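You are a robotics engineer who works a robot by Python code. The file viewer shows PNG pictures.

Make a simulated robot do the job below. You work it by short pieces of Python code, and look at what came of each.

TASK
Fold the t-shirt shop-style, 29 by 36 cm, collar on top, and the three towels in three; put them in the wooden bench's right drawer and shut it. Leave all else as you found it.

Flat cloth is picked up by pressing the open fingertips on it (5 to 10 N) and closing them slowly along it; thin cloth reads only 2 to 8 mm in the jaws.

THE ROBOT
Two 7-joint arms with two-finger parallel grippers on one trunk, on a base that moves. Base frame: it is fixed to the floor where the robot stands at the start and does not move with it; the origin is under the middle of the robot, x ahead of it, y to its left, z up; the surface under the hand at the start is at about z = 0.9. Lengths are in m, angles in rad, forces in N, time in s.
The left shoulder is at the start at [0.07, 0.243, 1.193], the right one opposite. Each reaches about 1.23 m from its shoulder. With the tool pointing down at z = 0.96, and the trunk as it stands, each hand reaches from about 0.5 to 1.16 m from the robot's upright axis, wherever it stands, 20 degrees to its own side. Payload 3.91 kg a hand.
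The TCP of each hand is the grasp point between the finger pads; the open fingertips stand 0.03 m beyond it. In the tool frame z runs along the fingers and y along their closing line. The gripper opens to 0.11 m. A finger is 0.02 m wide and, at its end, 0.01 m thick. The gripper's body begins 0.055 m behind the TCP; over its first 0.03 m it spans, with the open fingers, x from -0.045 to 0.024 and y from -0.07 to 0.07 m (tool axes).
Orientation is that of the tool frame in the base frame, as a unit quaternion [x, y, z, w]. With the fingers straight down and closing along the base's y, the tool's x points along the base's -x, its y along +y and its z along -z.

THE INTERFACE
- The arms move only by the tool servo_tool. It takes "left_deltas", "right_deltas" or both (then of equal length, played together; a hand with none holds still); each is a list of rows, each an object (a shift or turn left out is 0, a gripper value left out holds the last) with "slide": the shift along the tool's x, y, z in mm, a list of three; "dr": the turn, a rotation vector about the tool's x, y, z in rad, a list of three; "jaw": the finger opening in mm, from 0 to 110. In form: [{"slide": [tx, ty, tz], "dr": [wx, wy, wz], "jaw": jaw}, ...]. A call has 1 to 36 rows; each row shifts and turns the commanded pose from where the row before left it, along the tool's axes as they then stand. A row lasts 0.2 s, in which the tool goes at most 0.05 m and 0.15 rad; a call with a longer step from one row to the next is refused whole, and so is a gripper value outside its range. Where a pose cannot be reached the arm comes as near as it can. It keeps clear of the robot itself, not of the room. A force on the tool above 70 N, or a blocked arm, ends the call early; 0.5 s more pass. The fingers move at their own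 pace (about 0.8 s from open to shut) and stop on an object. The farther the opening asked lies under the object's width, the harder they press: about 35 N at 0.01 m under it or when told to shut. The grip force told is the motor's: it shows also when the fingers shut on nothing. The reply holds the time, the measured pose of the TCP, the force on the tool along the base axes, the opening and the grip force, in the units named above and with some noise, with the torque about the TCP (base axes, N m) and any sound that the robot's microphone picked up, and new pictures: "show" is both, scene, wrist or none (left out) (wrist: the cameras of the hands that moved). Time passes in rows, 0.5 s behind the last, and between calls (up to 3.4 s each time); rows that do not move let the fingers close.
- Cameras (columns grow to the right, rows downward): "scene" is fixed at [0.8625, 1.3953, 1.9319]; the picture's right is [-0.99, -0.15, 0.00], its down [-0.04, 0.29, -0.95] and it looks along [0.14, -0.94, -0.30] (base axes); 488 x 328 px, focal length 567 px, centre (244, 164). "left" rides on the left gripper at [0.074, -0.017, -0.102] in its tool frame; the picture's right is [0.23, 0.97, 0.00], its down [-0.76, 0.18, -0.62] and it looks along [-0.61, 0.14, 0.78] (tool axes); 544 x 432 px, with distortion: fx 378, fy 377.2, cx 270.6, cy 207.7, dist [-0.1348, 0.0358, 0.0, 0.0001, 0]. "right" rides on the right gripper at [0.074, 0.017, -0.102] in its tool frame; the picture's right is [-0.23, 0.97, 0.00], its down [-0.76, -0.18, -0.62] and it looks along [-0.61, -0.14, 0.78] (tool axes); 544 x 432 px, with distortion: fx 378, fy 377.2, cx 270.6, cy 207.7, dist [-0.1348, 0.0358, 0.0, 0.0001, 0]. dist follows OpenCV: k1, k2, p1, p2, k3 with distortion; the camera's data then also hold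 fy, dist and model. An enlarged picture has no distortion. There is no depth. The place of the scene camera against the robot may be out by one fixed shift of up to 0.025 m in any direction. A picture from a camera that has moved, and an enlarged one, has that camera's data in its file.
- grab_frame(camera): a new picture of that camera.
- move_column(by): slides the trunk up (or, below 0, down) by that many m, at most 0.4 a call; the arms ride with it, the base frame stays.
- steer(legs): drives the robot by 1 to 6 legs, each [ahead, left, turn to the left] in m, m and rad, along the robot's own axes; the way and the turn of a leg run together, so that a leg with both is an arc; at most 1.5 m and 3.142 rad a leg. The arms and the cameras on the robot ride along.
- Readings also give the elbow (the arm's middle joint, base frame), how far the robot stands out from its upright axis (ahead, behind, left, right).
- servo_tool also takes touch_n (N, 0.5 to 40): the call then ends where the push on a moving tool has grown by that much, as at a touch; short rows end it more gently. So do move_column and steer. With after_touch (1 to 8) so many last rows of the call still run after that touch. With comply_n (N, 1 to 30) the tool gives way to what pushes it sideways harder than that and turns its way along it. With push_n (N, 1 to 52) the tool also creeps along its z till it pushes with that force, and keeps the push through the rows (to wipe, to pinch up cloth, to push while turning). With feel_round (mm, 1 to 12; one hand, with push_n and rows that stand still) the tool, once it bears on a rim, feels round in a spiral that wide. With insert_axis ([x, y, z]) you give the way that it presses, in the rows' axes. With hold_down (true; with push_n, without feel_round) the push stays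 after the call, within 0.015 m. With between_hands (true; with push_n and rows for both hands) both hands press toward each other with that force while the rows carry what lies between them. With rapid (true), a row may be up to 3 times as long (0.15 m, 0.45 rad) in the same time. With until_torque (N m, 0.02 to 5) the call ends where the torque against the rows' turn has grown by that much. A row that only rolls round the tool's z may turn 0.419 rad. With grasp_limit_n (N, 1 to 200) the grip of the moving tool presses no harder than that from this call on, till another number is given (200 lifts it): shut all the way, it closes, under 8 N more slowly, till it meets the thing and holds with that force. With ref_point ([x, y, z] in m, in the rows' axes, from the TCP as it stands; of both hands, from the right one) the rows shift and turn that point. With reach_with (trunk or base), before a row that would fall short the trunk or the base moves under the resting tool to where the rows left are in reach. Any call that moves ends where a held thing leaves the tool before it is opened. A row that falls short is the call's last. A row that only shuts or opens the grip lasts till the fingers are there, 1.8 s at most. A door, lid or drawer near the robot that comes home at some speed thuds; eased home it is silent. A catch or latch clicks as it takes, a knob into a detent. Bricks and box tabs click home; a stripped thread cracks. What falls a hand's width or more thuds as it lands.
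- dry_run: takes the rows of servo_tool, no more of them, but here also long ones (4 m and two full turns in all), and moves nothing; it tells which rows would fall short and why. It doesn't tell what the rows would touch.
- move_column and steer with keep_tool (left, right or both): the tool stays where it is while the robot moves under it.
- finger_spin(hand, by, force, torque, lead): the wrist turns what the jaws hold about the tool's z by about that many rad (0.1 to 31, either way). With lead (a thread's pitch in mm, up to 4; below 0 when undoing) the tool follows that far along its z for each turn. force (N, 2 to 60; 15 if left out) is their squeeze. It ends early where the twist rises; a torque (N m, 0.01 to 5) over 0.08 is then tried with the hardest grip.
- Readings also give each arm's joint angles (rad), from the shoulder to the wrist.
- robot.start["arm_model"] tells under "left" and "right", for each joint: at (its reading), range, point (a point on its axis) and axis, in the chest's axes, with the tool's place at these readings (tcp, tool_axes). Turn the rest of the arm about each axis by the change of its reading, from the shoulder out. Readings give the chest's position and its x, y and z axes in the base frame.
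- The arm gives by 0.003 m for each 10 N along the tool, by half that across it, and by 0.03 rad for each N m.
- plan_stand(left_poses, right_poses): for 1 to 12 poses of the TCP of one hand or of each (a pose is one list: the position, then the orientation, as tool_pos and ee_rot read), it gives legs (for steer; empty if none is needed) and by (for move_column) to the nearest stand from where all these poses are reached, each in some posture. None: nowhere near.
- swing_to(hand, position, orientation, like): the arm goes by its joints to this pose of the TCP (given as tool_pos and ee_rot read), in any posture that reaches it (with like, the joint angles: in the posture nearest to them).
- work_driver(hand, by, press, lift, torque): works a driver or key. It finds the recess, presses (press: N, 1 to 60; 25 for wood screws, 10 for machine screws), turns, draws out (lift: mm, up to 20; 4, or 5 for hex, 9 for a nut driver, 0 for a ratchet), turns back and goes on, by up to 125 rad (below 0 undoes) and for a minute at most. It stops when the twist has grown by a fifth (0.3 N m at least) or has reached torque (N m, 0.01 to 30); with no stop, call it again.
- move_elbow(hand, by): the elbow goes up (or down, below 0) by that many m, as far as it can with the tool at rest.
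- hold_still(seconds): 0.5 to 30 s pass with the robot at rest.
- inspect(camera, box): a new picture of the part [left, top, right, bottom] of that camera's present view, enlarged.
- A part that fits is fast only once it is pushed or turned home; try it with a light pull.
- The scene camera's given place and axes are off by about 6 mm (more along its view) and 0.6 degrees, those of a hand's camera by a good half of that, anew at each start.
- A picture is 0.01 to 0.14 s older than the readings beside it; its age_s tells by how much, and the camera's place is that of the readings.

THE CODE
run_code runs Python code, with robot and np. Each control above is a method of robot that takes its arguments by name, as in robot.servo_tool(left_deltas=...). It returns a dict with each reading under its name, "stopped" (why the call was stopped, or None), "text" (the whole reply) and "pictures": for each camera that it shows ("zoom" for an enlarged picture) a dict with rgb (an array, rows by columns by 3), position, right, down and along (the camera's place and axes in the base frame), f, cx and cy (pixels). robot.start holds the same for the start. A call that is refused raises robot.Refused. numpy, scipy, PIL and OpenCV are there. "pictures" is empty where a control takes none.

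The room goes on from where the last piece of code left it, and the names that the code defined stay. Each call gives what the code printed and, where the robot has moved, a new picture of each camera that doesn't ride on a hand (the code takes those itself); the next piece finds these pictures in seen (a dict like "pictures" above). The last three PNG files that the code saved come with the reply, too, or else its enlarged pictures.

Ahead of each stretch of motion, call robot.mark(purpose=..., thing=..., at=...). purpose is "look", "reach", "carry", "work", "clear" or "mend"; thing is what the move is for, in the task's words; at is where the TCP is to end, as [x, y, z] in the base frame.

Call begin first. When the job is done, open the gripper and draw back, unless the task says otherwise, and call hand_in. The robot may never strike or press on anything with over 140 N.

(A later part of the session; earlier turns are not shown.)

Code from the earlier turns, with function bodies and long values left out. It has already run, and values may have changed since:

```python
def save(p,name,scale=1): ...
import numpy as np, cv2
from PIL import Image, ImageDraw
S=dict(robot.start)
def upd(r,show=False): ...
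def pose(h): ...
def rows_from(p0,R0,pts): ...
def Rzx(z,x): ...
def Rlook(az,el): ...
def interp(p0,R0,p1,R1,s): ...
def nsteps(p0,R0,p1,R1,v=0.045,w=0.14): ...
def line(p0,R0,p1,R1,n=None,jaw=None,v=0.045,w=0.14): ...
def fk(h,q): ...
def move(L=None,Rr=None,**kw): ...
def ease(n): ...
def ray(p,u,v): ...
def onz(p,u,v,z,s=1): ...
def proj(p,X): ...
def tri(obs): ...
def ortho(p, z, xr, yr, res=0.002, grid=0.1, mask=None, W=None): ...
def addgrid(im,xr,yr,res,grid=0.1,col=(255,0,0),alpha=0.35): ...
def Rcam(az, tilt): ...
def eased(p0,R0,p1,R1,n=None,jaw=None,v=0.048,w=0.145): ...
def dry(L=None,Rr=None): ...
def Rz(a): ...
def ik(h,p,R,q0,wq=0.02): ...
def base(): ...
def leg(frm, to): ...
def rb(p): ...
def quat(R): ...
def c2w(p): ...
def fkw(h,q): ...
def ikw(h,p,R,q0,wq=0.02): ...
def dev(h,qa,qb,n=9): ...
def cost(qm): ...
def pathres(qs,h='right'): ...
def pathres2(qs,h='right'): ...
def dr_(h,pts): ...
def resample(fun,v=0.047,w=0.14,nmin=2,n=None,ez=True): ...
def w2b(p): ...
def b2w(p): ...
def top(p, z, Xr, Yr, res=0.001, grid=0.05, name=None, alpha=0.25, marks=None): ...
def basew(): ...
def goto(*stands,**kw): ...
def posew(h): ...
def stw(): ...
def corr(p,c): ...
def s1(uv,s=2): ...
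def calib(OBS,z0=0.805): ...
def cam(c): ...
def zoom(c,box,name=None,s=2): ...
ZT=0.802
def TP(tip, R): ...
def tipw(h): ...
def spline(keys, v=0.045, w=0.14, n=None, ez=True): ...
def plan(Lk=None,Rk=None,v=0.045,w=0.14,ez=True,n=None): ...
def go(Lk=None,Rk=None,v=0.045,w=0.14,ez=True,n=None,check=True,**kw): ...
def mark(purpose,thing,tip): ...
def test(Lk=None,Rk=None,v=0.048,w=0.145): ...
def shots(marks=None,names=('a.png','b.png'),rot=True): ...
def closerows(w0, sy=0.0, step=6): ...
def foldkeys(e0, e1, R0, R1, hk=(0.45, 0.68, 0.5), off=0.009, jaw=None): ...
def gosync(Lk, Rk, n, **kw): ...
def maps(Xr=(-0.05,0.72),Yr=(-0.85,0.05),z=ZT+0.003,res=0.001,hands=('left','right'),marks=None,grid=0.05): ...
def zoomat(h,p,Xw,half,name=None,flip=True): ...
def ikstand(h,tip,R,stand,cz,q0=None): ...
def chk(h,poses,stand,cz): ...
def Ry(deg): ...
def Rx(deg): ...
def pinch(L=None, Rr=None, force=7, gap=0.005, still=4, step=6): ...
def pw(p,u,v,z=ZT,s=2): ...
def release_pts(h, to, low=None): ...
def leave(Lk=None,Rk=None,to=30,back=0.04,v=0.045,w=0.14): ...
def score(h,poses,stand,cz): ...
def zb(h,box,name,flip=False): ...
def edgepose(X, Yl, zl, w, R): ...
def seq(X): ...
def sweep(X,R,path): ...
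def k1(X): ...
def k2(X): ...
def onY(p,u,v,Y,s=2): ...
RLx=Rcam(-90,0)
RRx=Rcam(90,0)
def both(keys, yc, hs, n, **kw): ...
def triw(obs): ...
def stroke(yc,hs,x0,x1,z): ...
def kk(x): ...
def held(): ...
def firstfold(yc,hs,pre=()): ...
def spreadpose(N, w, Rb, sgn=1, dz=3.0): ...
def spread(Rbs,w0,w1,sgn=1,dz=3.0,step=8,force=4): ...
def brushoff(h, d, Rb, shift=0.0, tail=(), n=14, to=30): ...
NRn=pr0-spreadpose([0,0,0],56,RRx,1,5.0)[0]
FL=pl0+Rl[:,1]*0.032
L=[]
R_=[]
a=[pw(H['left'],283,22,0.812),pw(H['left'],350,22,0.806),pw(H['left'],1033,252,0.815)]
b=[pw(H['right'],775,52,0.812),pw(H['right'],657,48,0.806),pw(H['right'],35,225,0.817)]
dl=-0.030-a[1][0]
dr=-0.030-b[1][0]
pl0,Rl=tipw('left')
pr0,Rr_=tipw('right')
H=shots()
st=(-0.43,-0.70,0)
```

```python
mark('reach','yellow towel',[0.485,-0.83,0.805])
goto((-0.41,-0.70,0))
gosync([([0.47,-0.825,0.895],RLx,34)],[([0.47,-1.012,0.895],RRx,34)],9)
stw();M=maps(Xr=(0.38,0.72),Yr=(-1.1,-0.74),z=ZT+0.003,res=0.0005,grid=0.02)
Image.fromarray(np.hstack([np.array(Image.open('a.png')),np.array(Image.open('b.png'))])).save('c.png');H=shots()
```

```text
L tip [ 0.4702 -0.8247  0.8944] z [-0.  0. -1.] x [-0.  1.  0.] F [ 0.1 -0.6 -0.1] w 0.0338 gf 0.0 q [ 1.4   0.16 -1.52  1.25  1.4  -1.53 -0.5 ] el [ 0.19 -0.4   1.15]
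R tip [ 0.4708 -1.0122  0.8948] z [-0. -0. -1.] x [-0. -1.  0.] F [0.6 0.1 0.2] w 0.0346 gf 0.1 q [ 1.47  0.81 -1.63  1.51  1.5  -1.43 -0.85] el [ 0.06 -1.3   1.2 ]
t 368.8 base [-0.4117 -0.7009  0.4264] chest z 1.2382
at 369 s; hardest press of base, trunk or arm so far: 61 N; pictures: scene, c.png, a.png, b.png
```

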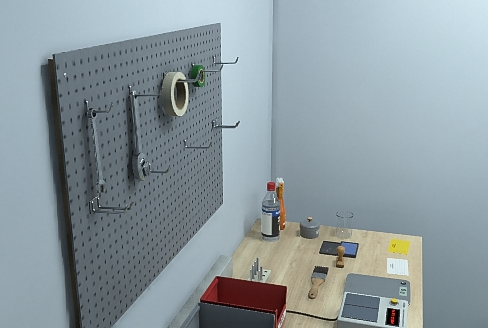

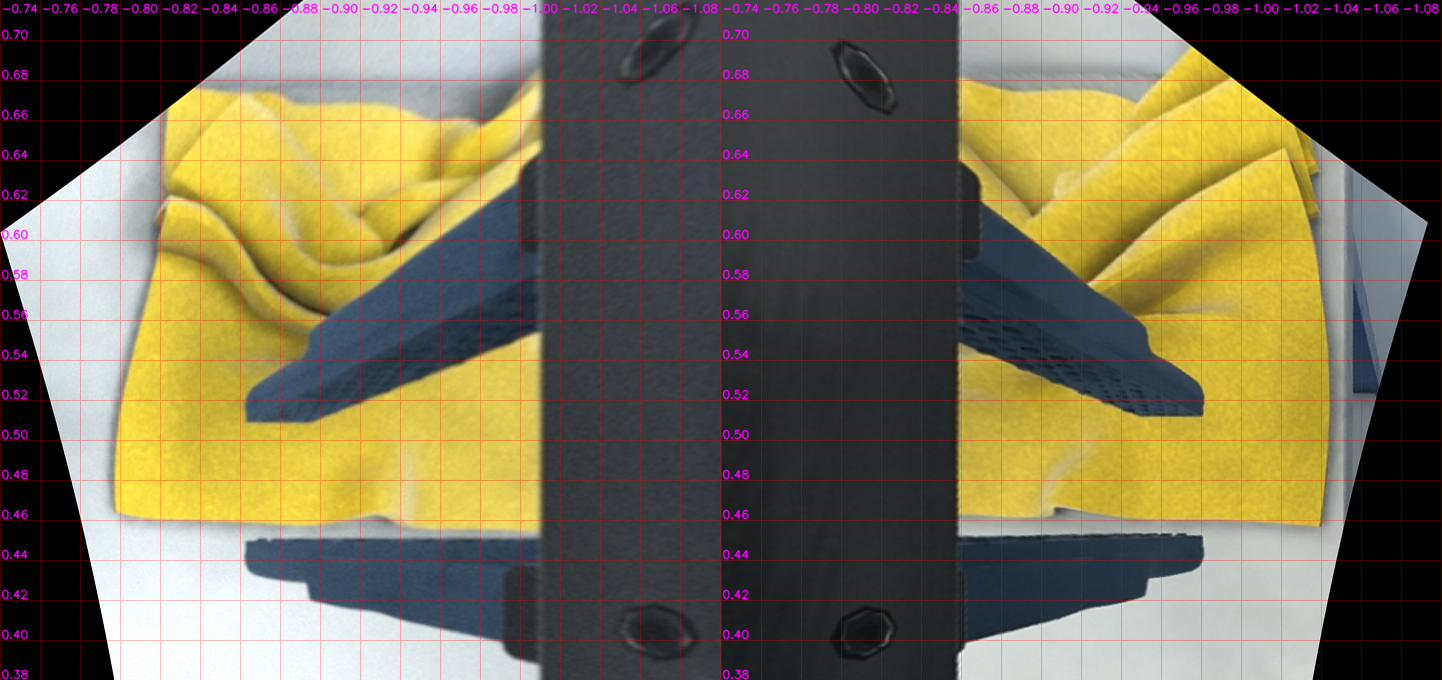

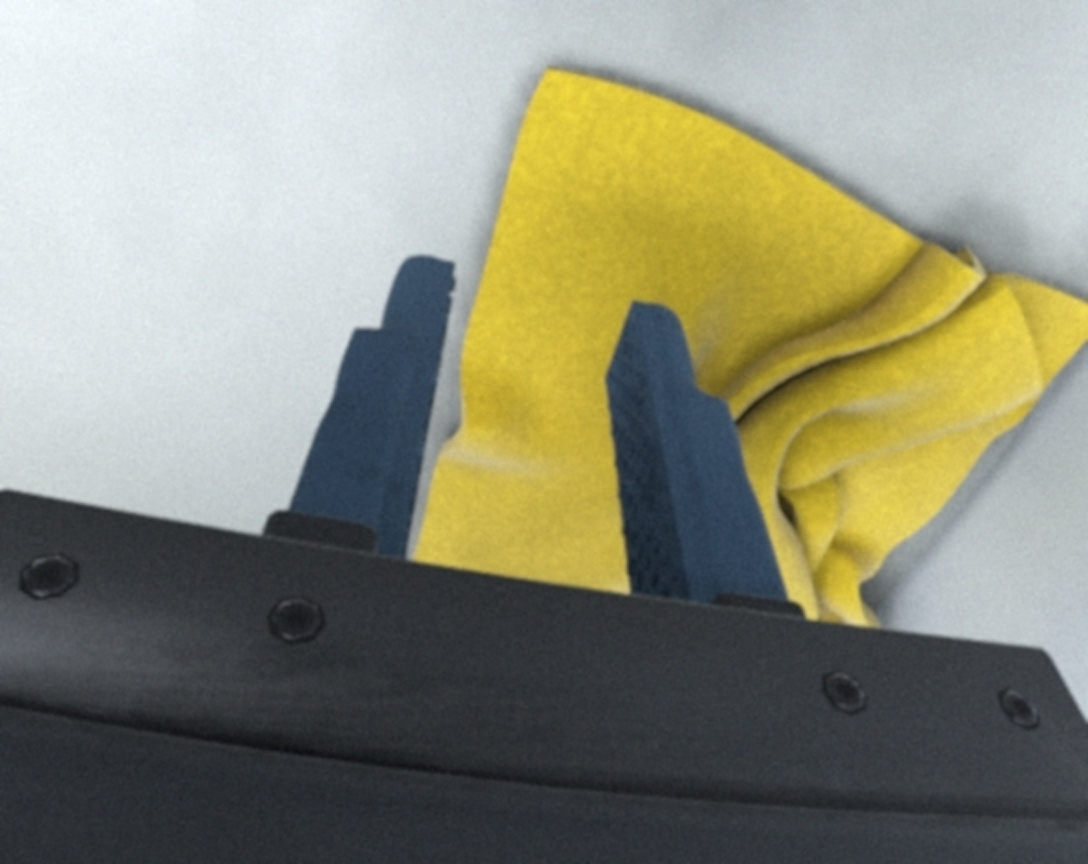

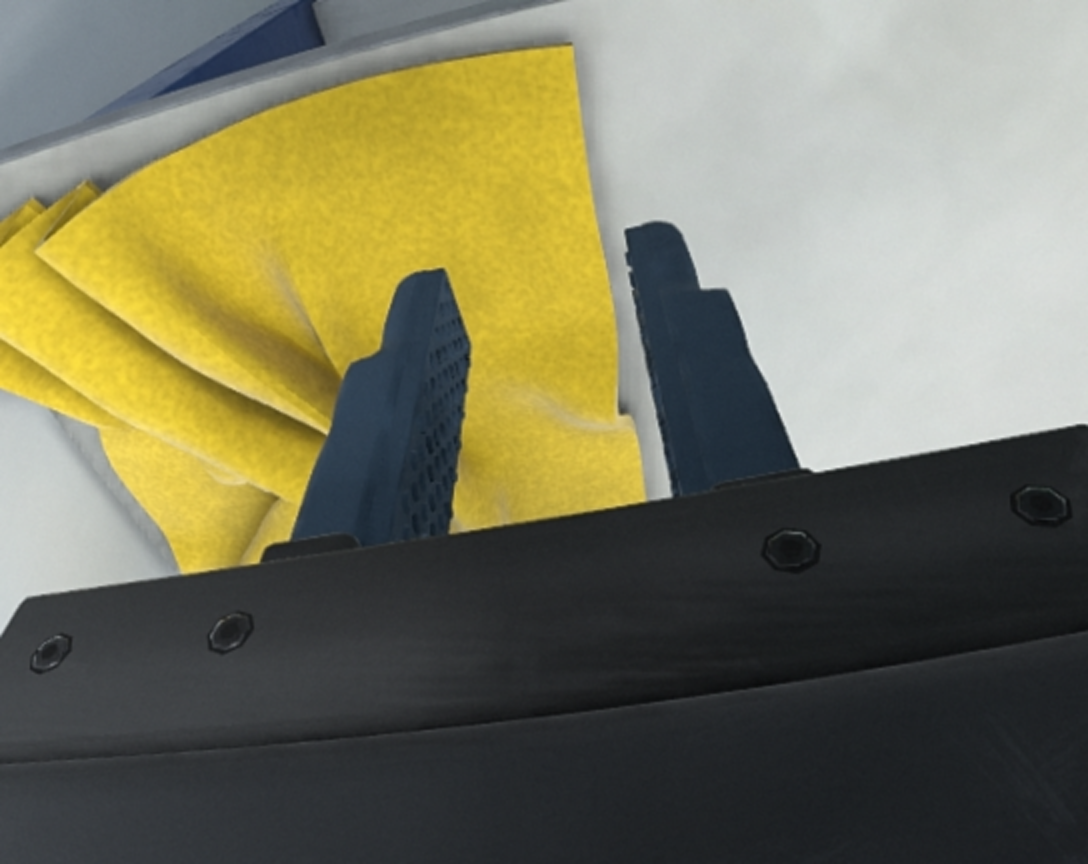

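```python
print(pw(H['left'],547,70,ZT+0.003),pw(H['left'],513,150,ZT+0.003),pw(H['right'],572,45,ZT+0.003),pw(H['right'],585,135,ZT+0.003))
pl=np.array([0.4612+0.0055+0.017,-0.826,ZT+0.003]);pr=np.array([0.459+0.0055+0.017,-1.012,ZT+0.003])
RRa=Rz(np.radians(-2))@RRx;RLa=Rz(np.radians(-3))@RLx
r=pinch((pl,RLa,34,0.6),(pr,RRa,34,-0.6),force=8)
stw();H=shots()
```

```text
[ 0.4645 -0.7981  0.805 ] [ 0.4602 -0.8226  0.805 ] [ 0.4569 -1.039   0.805 ] [ 0.4585 -1.013   0.805 ]
contact {'left': (array([ 0.4844, -0.826 ,  0.8036]), [0.6, -1.0, 6.5]), 'right': (array([ 0.4813, -1.0114,  0.8047]), [0.1, -0.7, 7.3])}
L tip [ 0.4929 -0.8276  0.8038] z [ 0. -0. -1.] x [ 0.05  1.   -0.  ] F [-0.8  0.1  7.2] w 0.004 gf 35.1 q [ 1.32  0.11 -1.56  1.09  1.35 -1.43 -0.63] el [ 0.18 -0.43  1.11]
R tip [ 0.4909 -1.0121  0.8046] z [ 0.    0.01 -1.  ] x [-0.04 -1.   -0.01] F [-1.3  0.3  9.2] w 0.004 gf 35.0 q [ 1.37  0.75 -1.65  1.39  1.46 -1.33 -0.87] el [ 0.07 -1.28  1.15]
t 373.2 base [-0.4117 -0.7009  0.4264] chest z 1.2383
at 373 s; hardest press of base, trunk or arm so far: 61 N; pictures: scene, a.png, b.png
```

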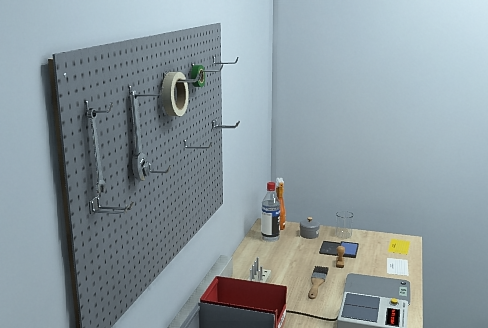

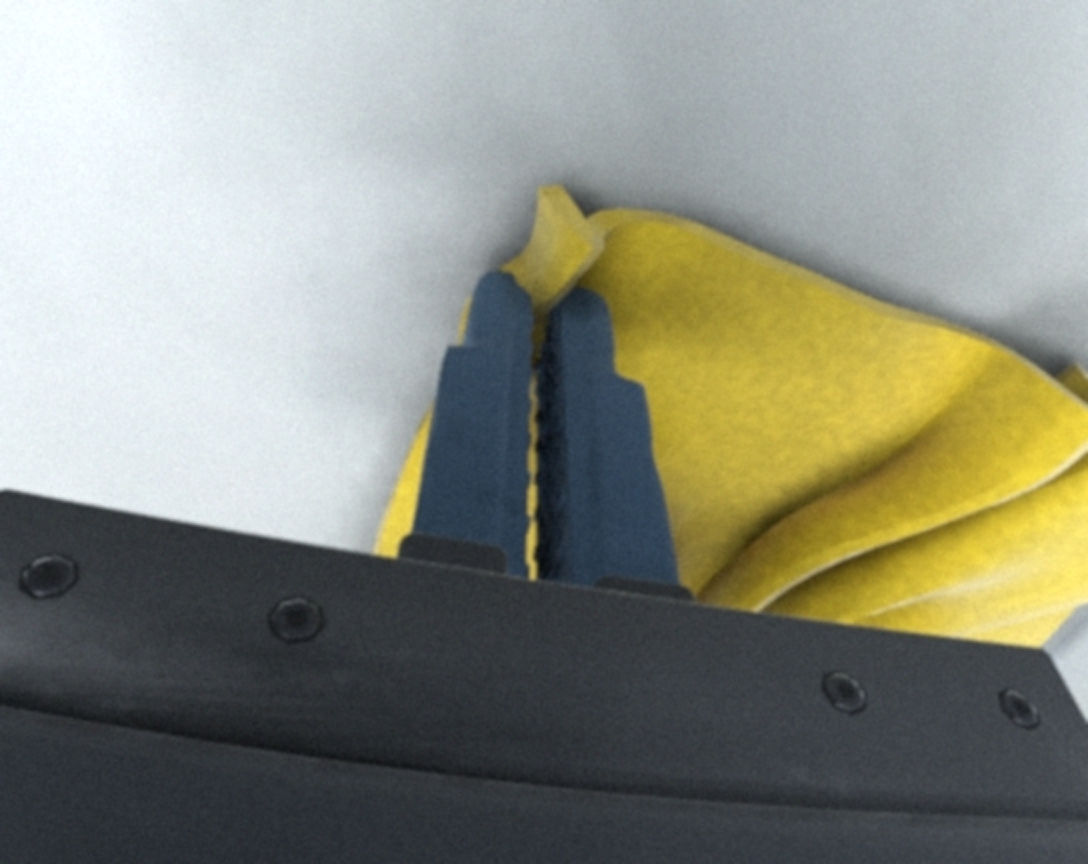

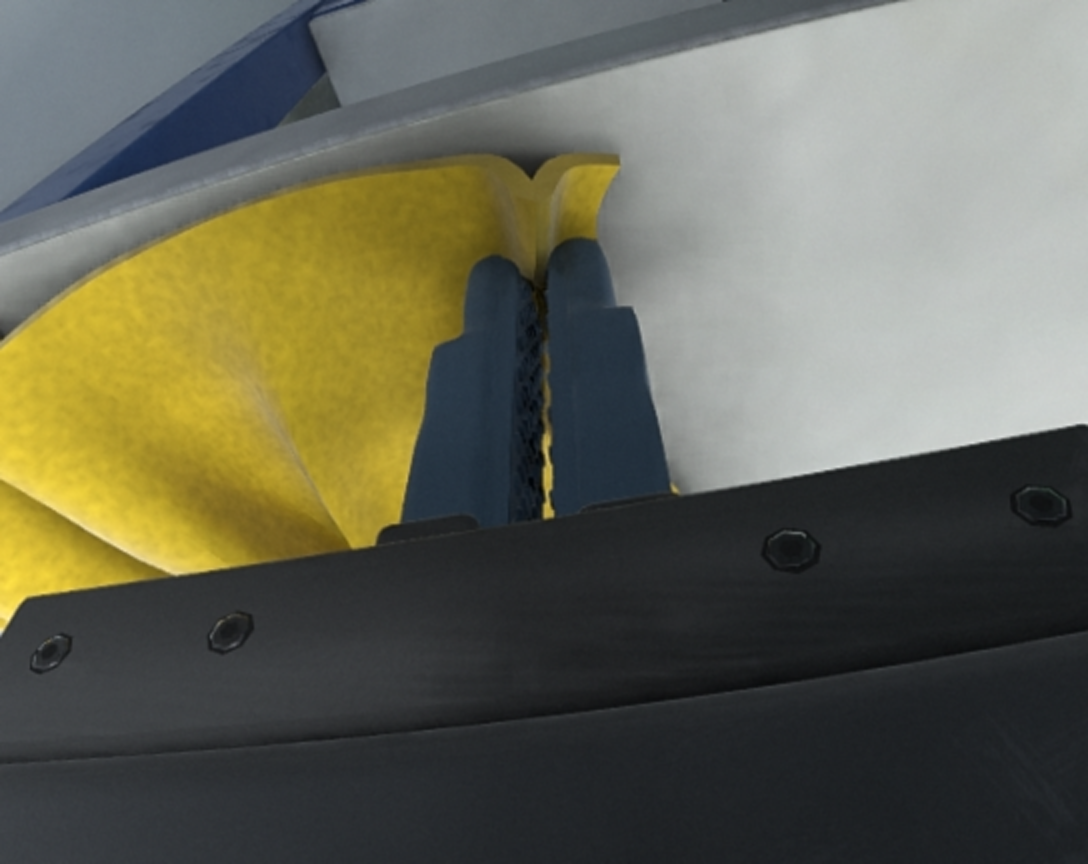

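```python
ycy=-0.52;hsy=0.096
mark('work','yellow towel',[0.6,ycy+hsy,1.25])
both([(0.505,0.88,0,-0.92),(0.54,1.08,-6,-0.915),(0.56,1.23,-12,-0.87),(0.585,1.255,-15,-0.70),(0.60,1.24,-16,ycy)],ycy,hsy,28)
stw();H=shots()
```

```text
L tip [ 0.6006 -0.4215  1.2362] z [ 0.27 -0.   -0.96] x [-0.  1. -0.] F [ 0.1 -2.4 -0.3] w 0.004 gf 35.3 q [ 1.71  0.61 -1.36  1.23  1.41 -1.64 -0.97] el [ 0.12 -0.18  1.31]
R tip [ 0.5992 -0.6117  1.2349] z [ 0.27 -0.   -0.96] x [ 0.01 -1.    0.  ] F [0.3 2.5 0.1] w 0.004 gf 35.3 q [ 1.78  0.14 -1.5   1.01  1.48 -1.58 -0.7 ] el [ 0.19 -0.97  1.36]
t 379.3 base [-0.4117 -0.7009  0.4264] chest z 1.2391
at 380 s; hardest press of base, trunk or arm so far: 61 N; pictures: scene, a.png, b.png
```

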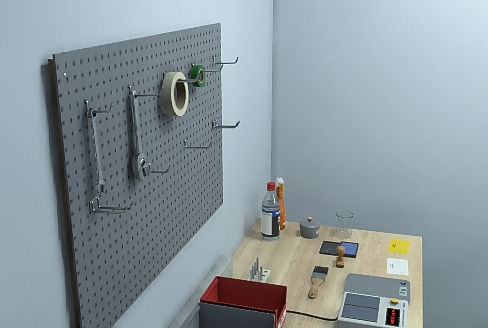

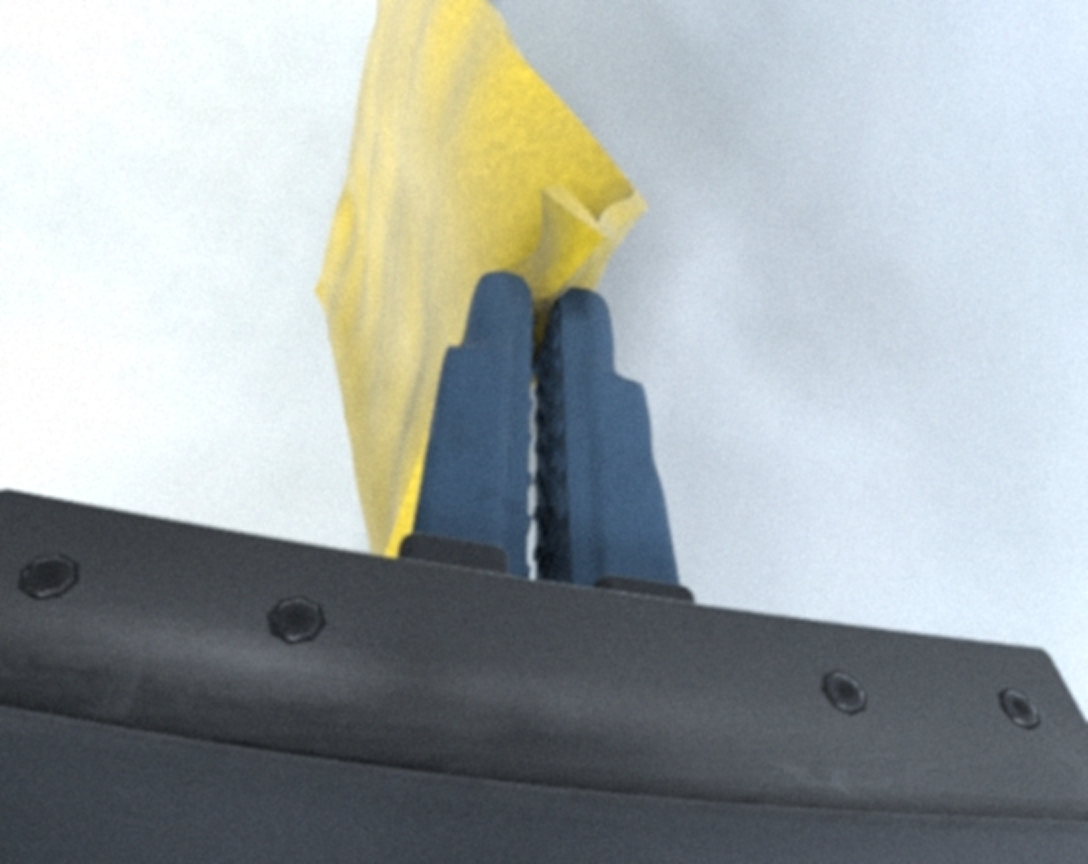

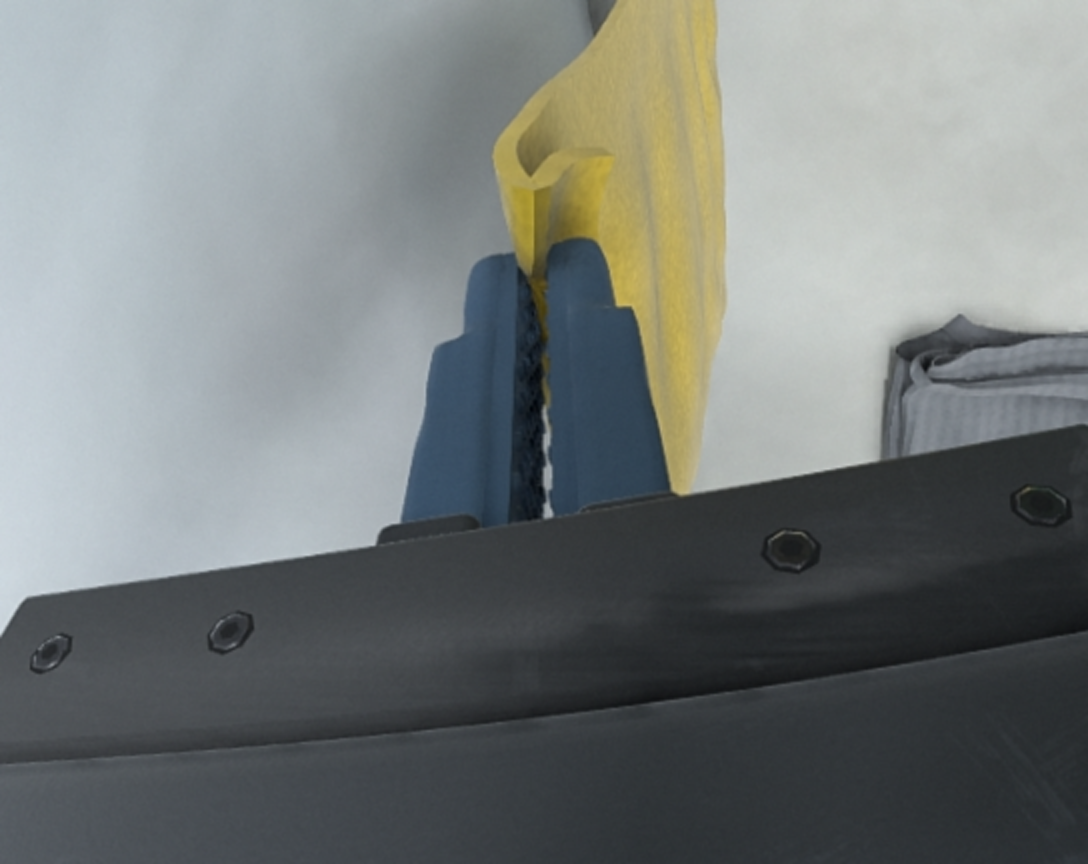

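```python
hsy=0.0935
mark('work','yellow towel',[0.185,ycy+hsy,0.85])
both([(0.57,1.17,-20),(0.42,1.02,-26),(0.27,0.89,-26),(0.185,0.85,-16)],ycy,hsy,24)
stw();H=shots()
M=maps(Xr=(0.05,0.7),Yr=(-0.75,-0.3),z=ZT+0.003,res=0.001)
Image.fromarray(np.hstack([np.array(Image.open('a.png')),np.array(Image.open('b.png'))])).save('c.png');H=shots()
```

```text
L tip [ 0.186  -0.4265  0.8485] z [ 0.28  0.   -0.96] x [0. 1. 0.] F [ 0.3 -1.1  0.1] w 0.004 gf 35.5 q [ 1.23  1.12 -1.6   2.31  0.95 -1.33 -0.31] el [-0.09  0.02  1.15]
R tip [ 0.187  -0.6151  0.8475] z [ 0.28 -0.   -0.96] x [-0. -1.  0.] F [0.8 1.  0.2] w 0.004 gf 35.1 q [ 1.43  0.38 -1.8   2.09  1.03 -1.46  0.23] el [ 0.17 -1.11  1.16]
t 386.2 base [-0.4117 -0.7009  0.4264] chest z 1.2392
at 386 s; hardest press of base, trunk or arm so far: 61 N; pictures: scene, c.png, a.png, b.png
```

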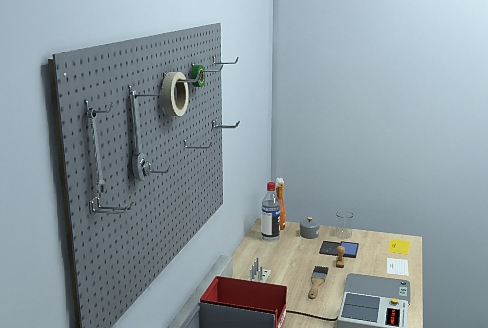

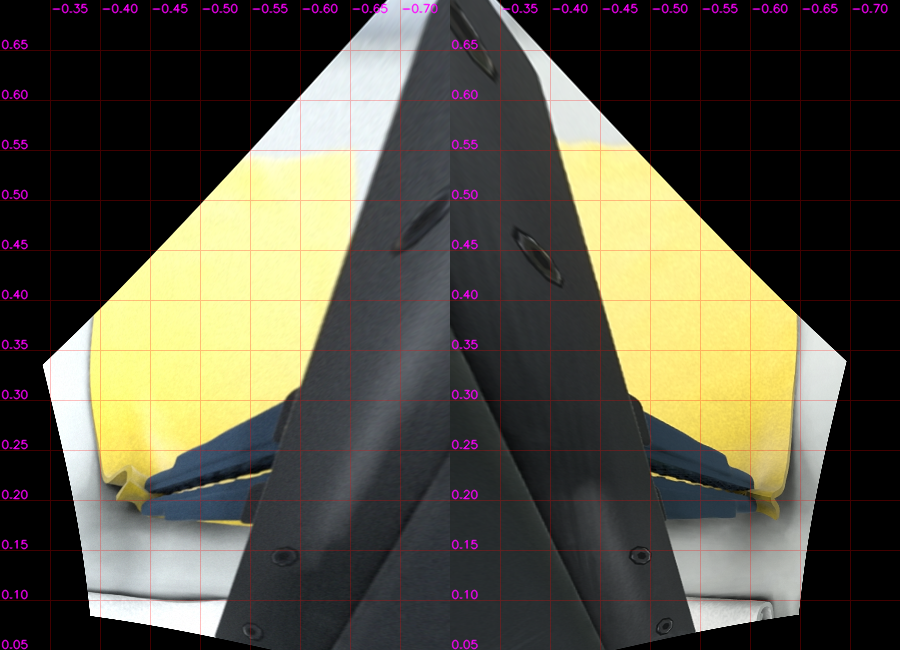

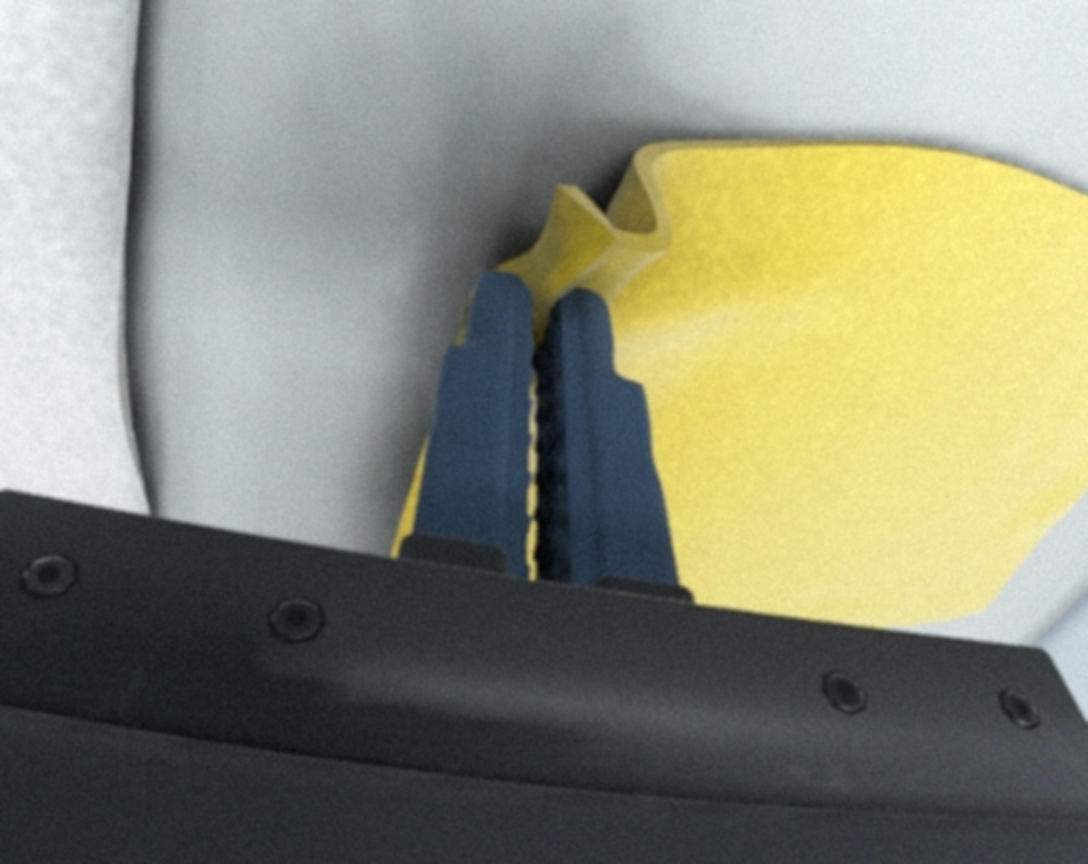

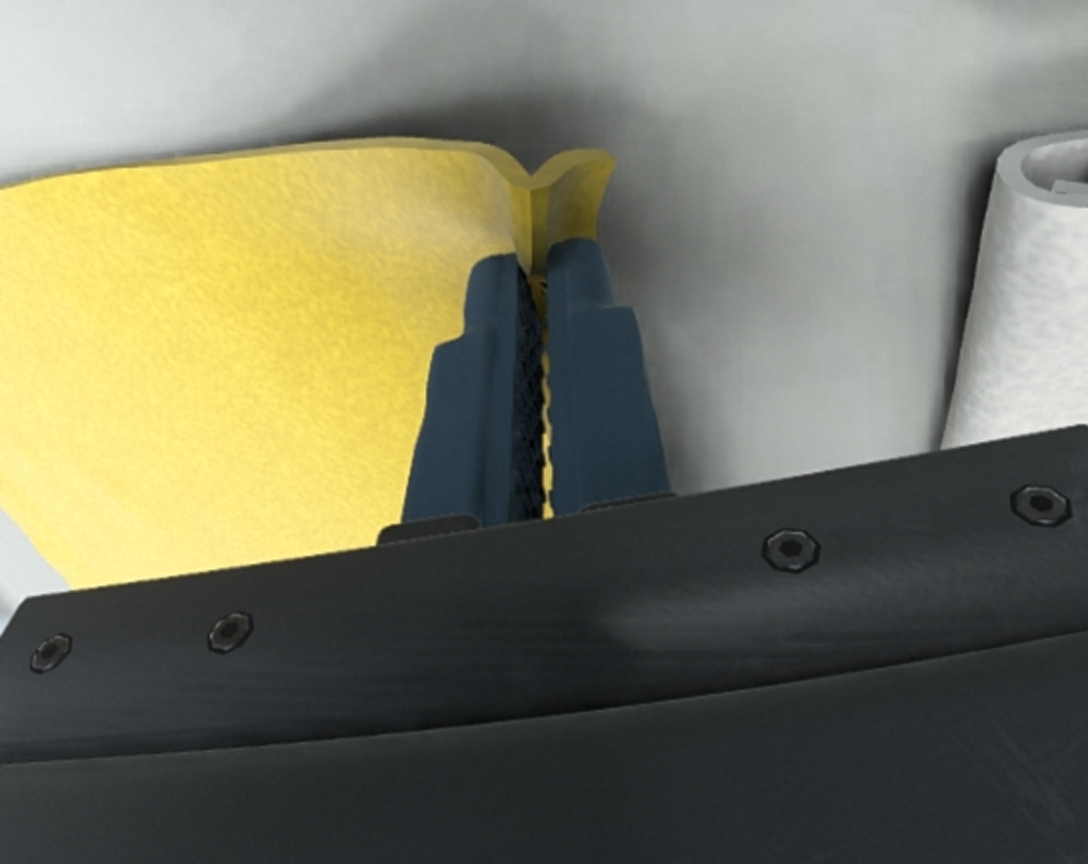

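```python
hsy=0.092
mark('work','yellow towel',[0.352,ycy+hsy,0.829])
both([(0.195,0.872,-5),(0.23,0.888,10),(0.285,0.882,24),(0.325,0.857,33),(0.352,0.829,37)],ycy,hsy,16)
stw();H=shots()
print('fold',pw(H['left'],372,35,0.812),pw(H['right'],712,28,0.812))
```

```text
L tip [ 0.3517 -0.4276  0.8281] z [-0.61 -0.   -0.8 ] x [ 0.  1. -0.] F [-0.3 -0.5  0.2] w 0.004 gf 35.1 q [ 1.31  0.69 -1.58  1.39  1.82 -1.85 -0.84] el [ 0.08 -0.14  1.12]
R tip [ 0.3526 -0.6126  0.83  ] z [-0.59 -0.   -0.8 ] x [-0. -1.  0.] F [0.6 0.3 0.3] w 0.004 gf 35.3 q [ 1.33  0.21 -1.61  1.19  1.91 -1.74 -0.55] el [ 0.18 -1.01  1.11]
t 390.0 base [-0.4117 -0.7009  0.4264] chest z 1.2387
fold [ 0.278  -0.3951  0.812 ] [ 0.28   -0.6424  0.812 ]
at 390 s; hardest press of base, trunk or arm so far: 61 N; pictures: scene, a.png, b.png
```

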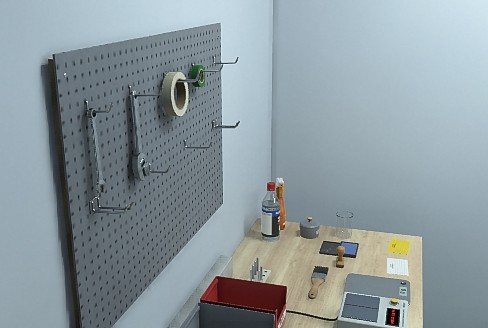

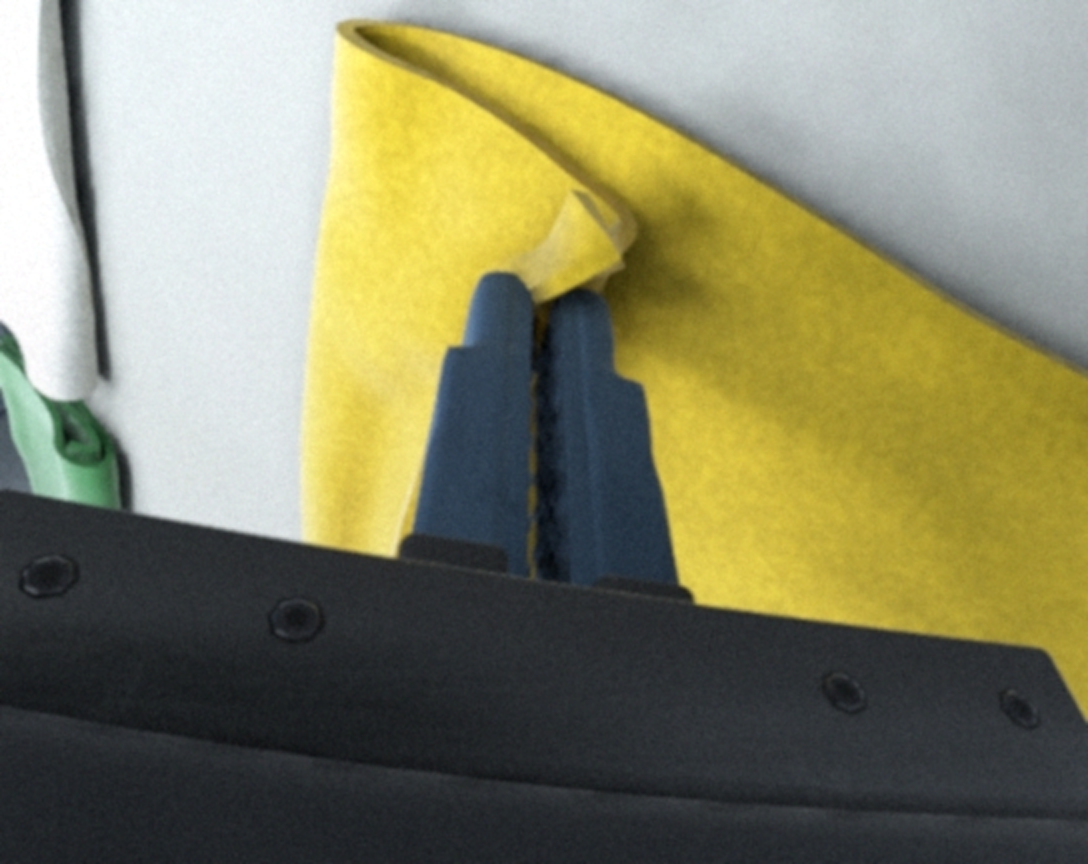

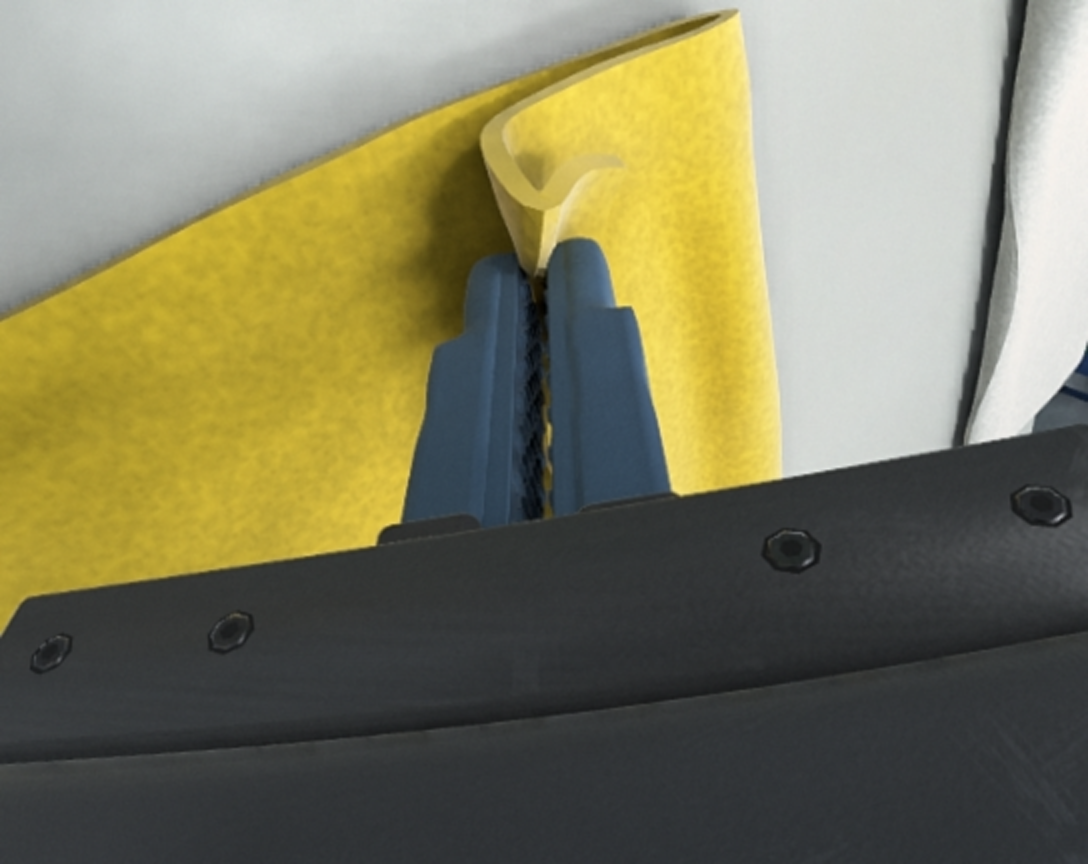

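```python
print('fold',pw(H['left'],337,28,0.812),pw(H['right'],738,12,0.812))
mark('reach','yellow towel',[0.53,-0.42,0.805])
leave([([0.41,-0.425,0.885],Ry(16)@RLx,34),([0.44,-0.423,0.905],RLx,34)],[([0.41,-0.615,0.885],Ry(16)@RRx,34),([0.44,-0.617,0.905],RRx,34)],to=40)
stw();M=maps(Xr=(0.2,0.62),Yr=(-0.72,-0.32),z=ZT+0.003,res=0.0006,grid=0.02)
Image.fromarray(np.hstack([np.array(Image.open('a.png')),np.array(Image.open('b.png'))])).save('c.png');H=shots()
```

```text
fold [ 0.2658 -0.397   0.812 ] [ 0.2705 -0.6436  0.812 ]
L tip [ 0.4404 -0.4231  0.9051] z [ 0.  0. -1.] x [-0.  1.  0.] F [-0.4 -0.4 -0.3] w 0.0338 gf 0.0 q [ 1.46  0.8  -1.61  1.6   1.48 -1.45 -0.76] el [ 0.06 -0.09  1.2 ]
R tip [ 0.4403 -0.6173  0.9033] z [-0.01  0.   -1.  ] x [ 0. -1. -0.] F [0.7 0.2 0.2] w 0.0338 gf 0.2 q [ 1.49  0.29 -1.66  1.41  1.51 -1.45 -0.44] el [ 0.19 -1.05  1.2 ]
t 392.7 base [-0.4117 -0.7009  0.4264] chest z 1.2399
at 393 s; hardest press of base, trunk or arm so far: 61 N; pictures: scene, c.png, a.png, b.png
```

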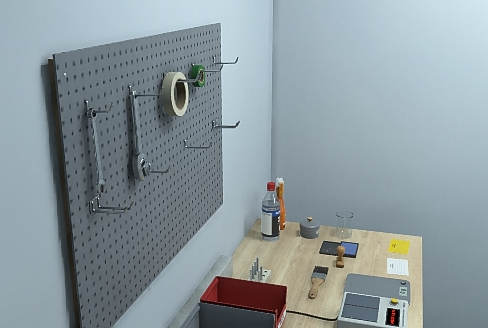

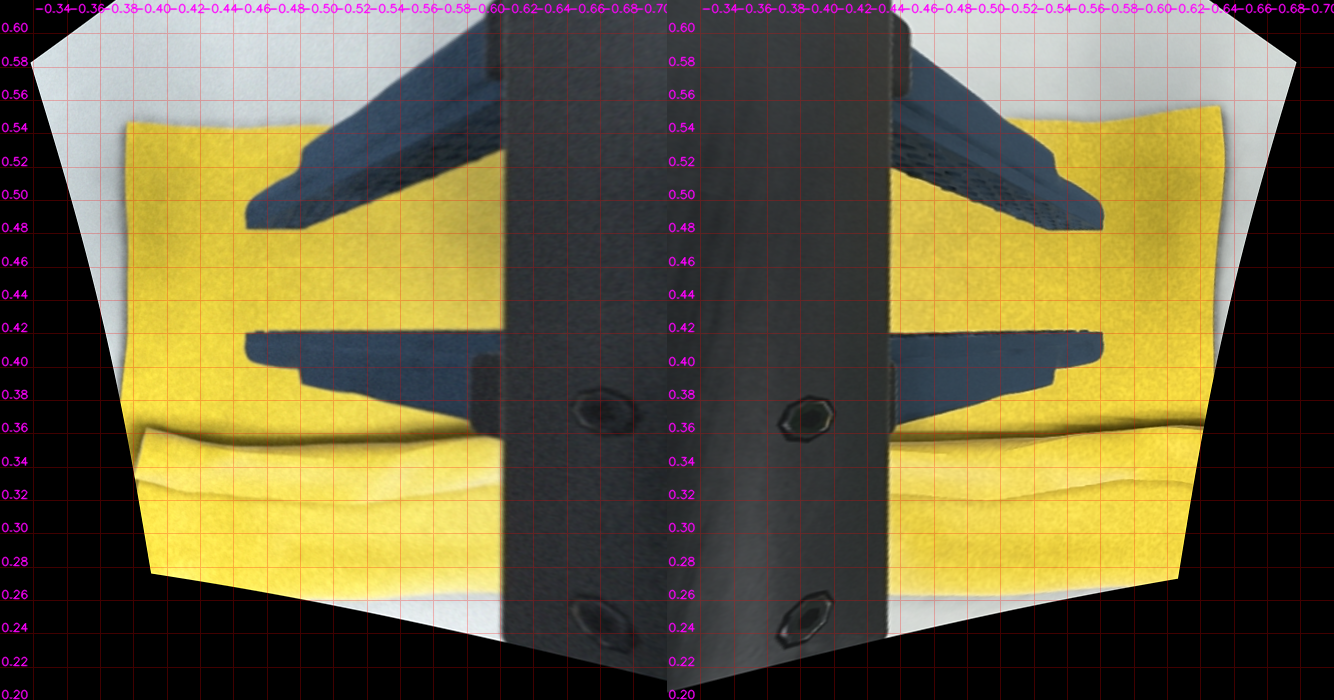

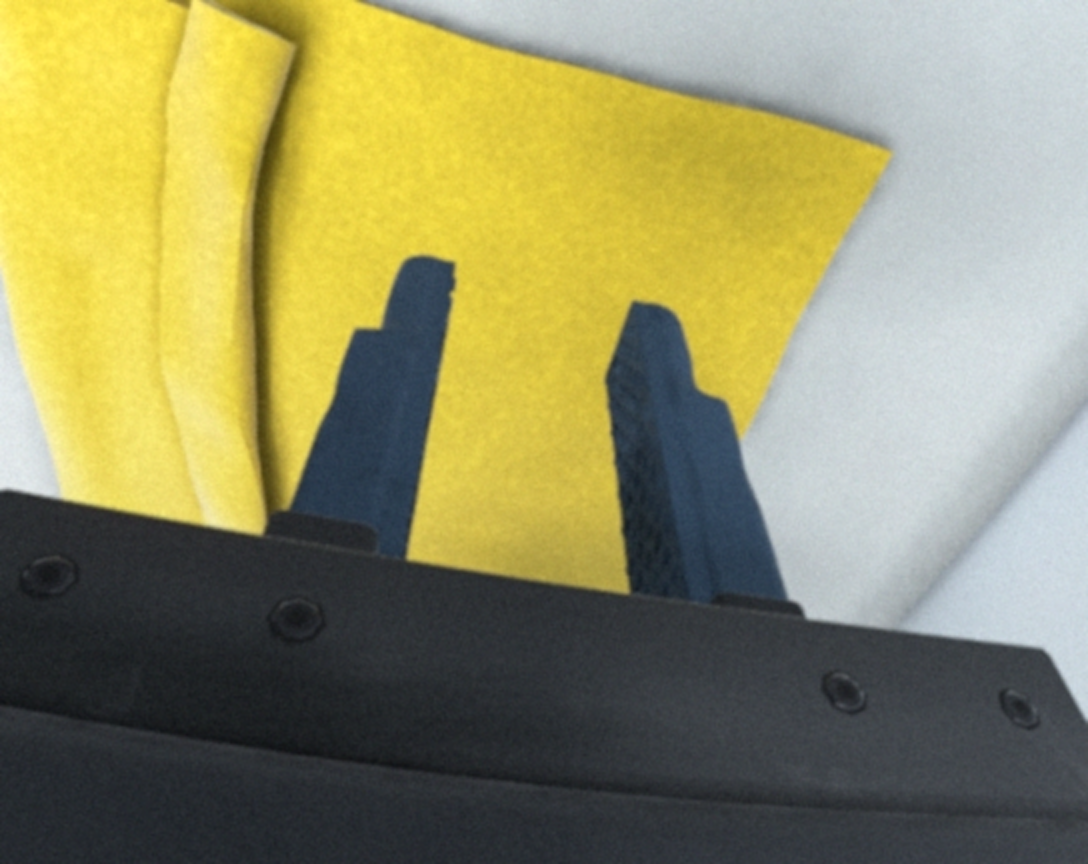

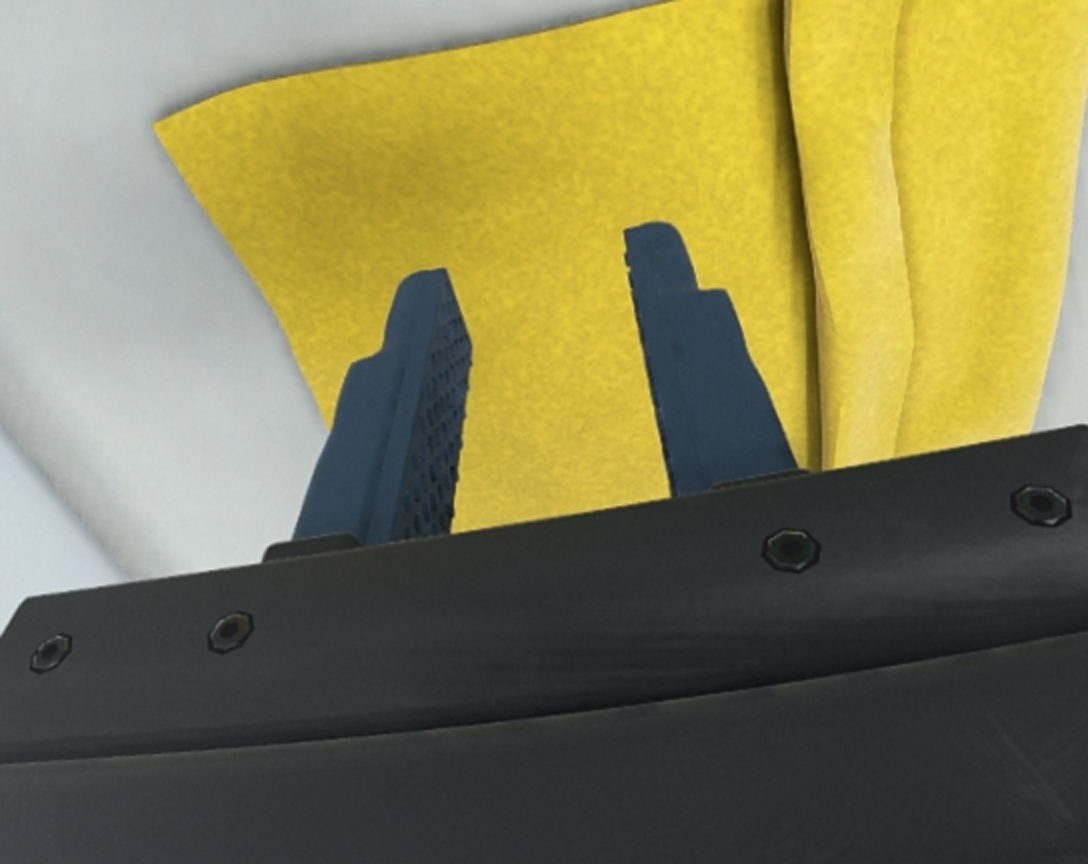

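```python
NL=np.array([0.305,-0.445,0.8085]);NR=np.array([0.314,-0.597,0.8085])
kl=spreadpose(NL,13,RLx,1,4.5);kr=spreadpose(NR,13,RRx,1,4.5)
mark('mend','yellow towel',[0.36,-0.445,0.81])
gosync([([0.345,-0.44,0.868],Ry(-5)@RLx,13),(kl[0]+[0,0,0.016],kl[1],13),(kl[0]+[0,0,0.0005],kl[1],13)],[([0.35,-0.60,0.868],Ry(-5)@RRx,13),(kr[0]+[0,0,0.016],kr[1],13),(kr[0]+[0,0,0.0005],kr[1],13)],11)
upd(robot.servo_tool(left_deltas=[{}]*2,right_deltas=[{}]*2,push_n=4))
stw()
spread((RLx,RRx),13,104,1,4.5,step=10)
stw();H=shots()
```

```text
L tip [ 0.316  -0.4446  0.8107] z [ 0.19  0.   -0.98] x [-0.  1.  0.] F [ 0.2 -1.1  1.9] w 0.013 gf 0.1 q [ 1.35  0.93 -1.7   1.96  1.13 -1.25 -0.45] el [-0.   -0.04  1.16]
R tip [ 0.3256 -0.5962  0.8114] z [ 0.19  0.   -0.98] x [ 0. -1. -0.] F [0.7 0.1 2.8] w 0.013 gf 0.2 q [ 1.42  0.32 -1.78  1.73  1.18 -1.32 -0.07] el [ 0.18 -1.08  1.16]
t 395.9 base [-0.4117 -0.7009  0.4264] chest z 1.2388
L tip [ 0.3621 -0.4446  0.809 ] z [ 0.03 -0.01 -1.  ] x [ 0.    1.   -0.01] F [-0.8 -0.5  2.2] w 0.1037 gf 0.1 q [ 1.36  0.85 -1.66  1.77  1.34 -1.32 -0.62] el [ 0.03 -0.07  1.15]
R tip [ 0.3714 -0.5969  0.8105] z [ 0.04 -0.   -1.  ] x [-0.01 -1.    0.  ] F [-0.1  0.5  2.5] w 0.1044 gf 0.4 q [ 1.4   0.29 -1.72  1.54  1.36 -1.35 -0.26] el [ 0.18 -1.06  1.15]
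t 398.5 base [-0.4117 -0.7009  0.4264] chest z 1.2387
at 399 s; hardest press of base, trunk or arm so far: 61 N; pictures: scene, a.png, b.png
```

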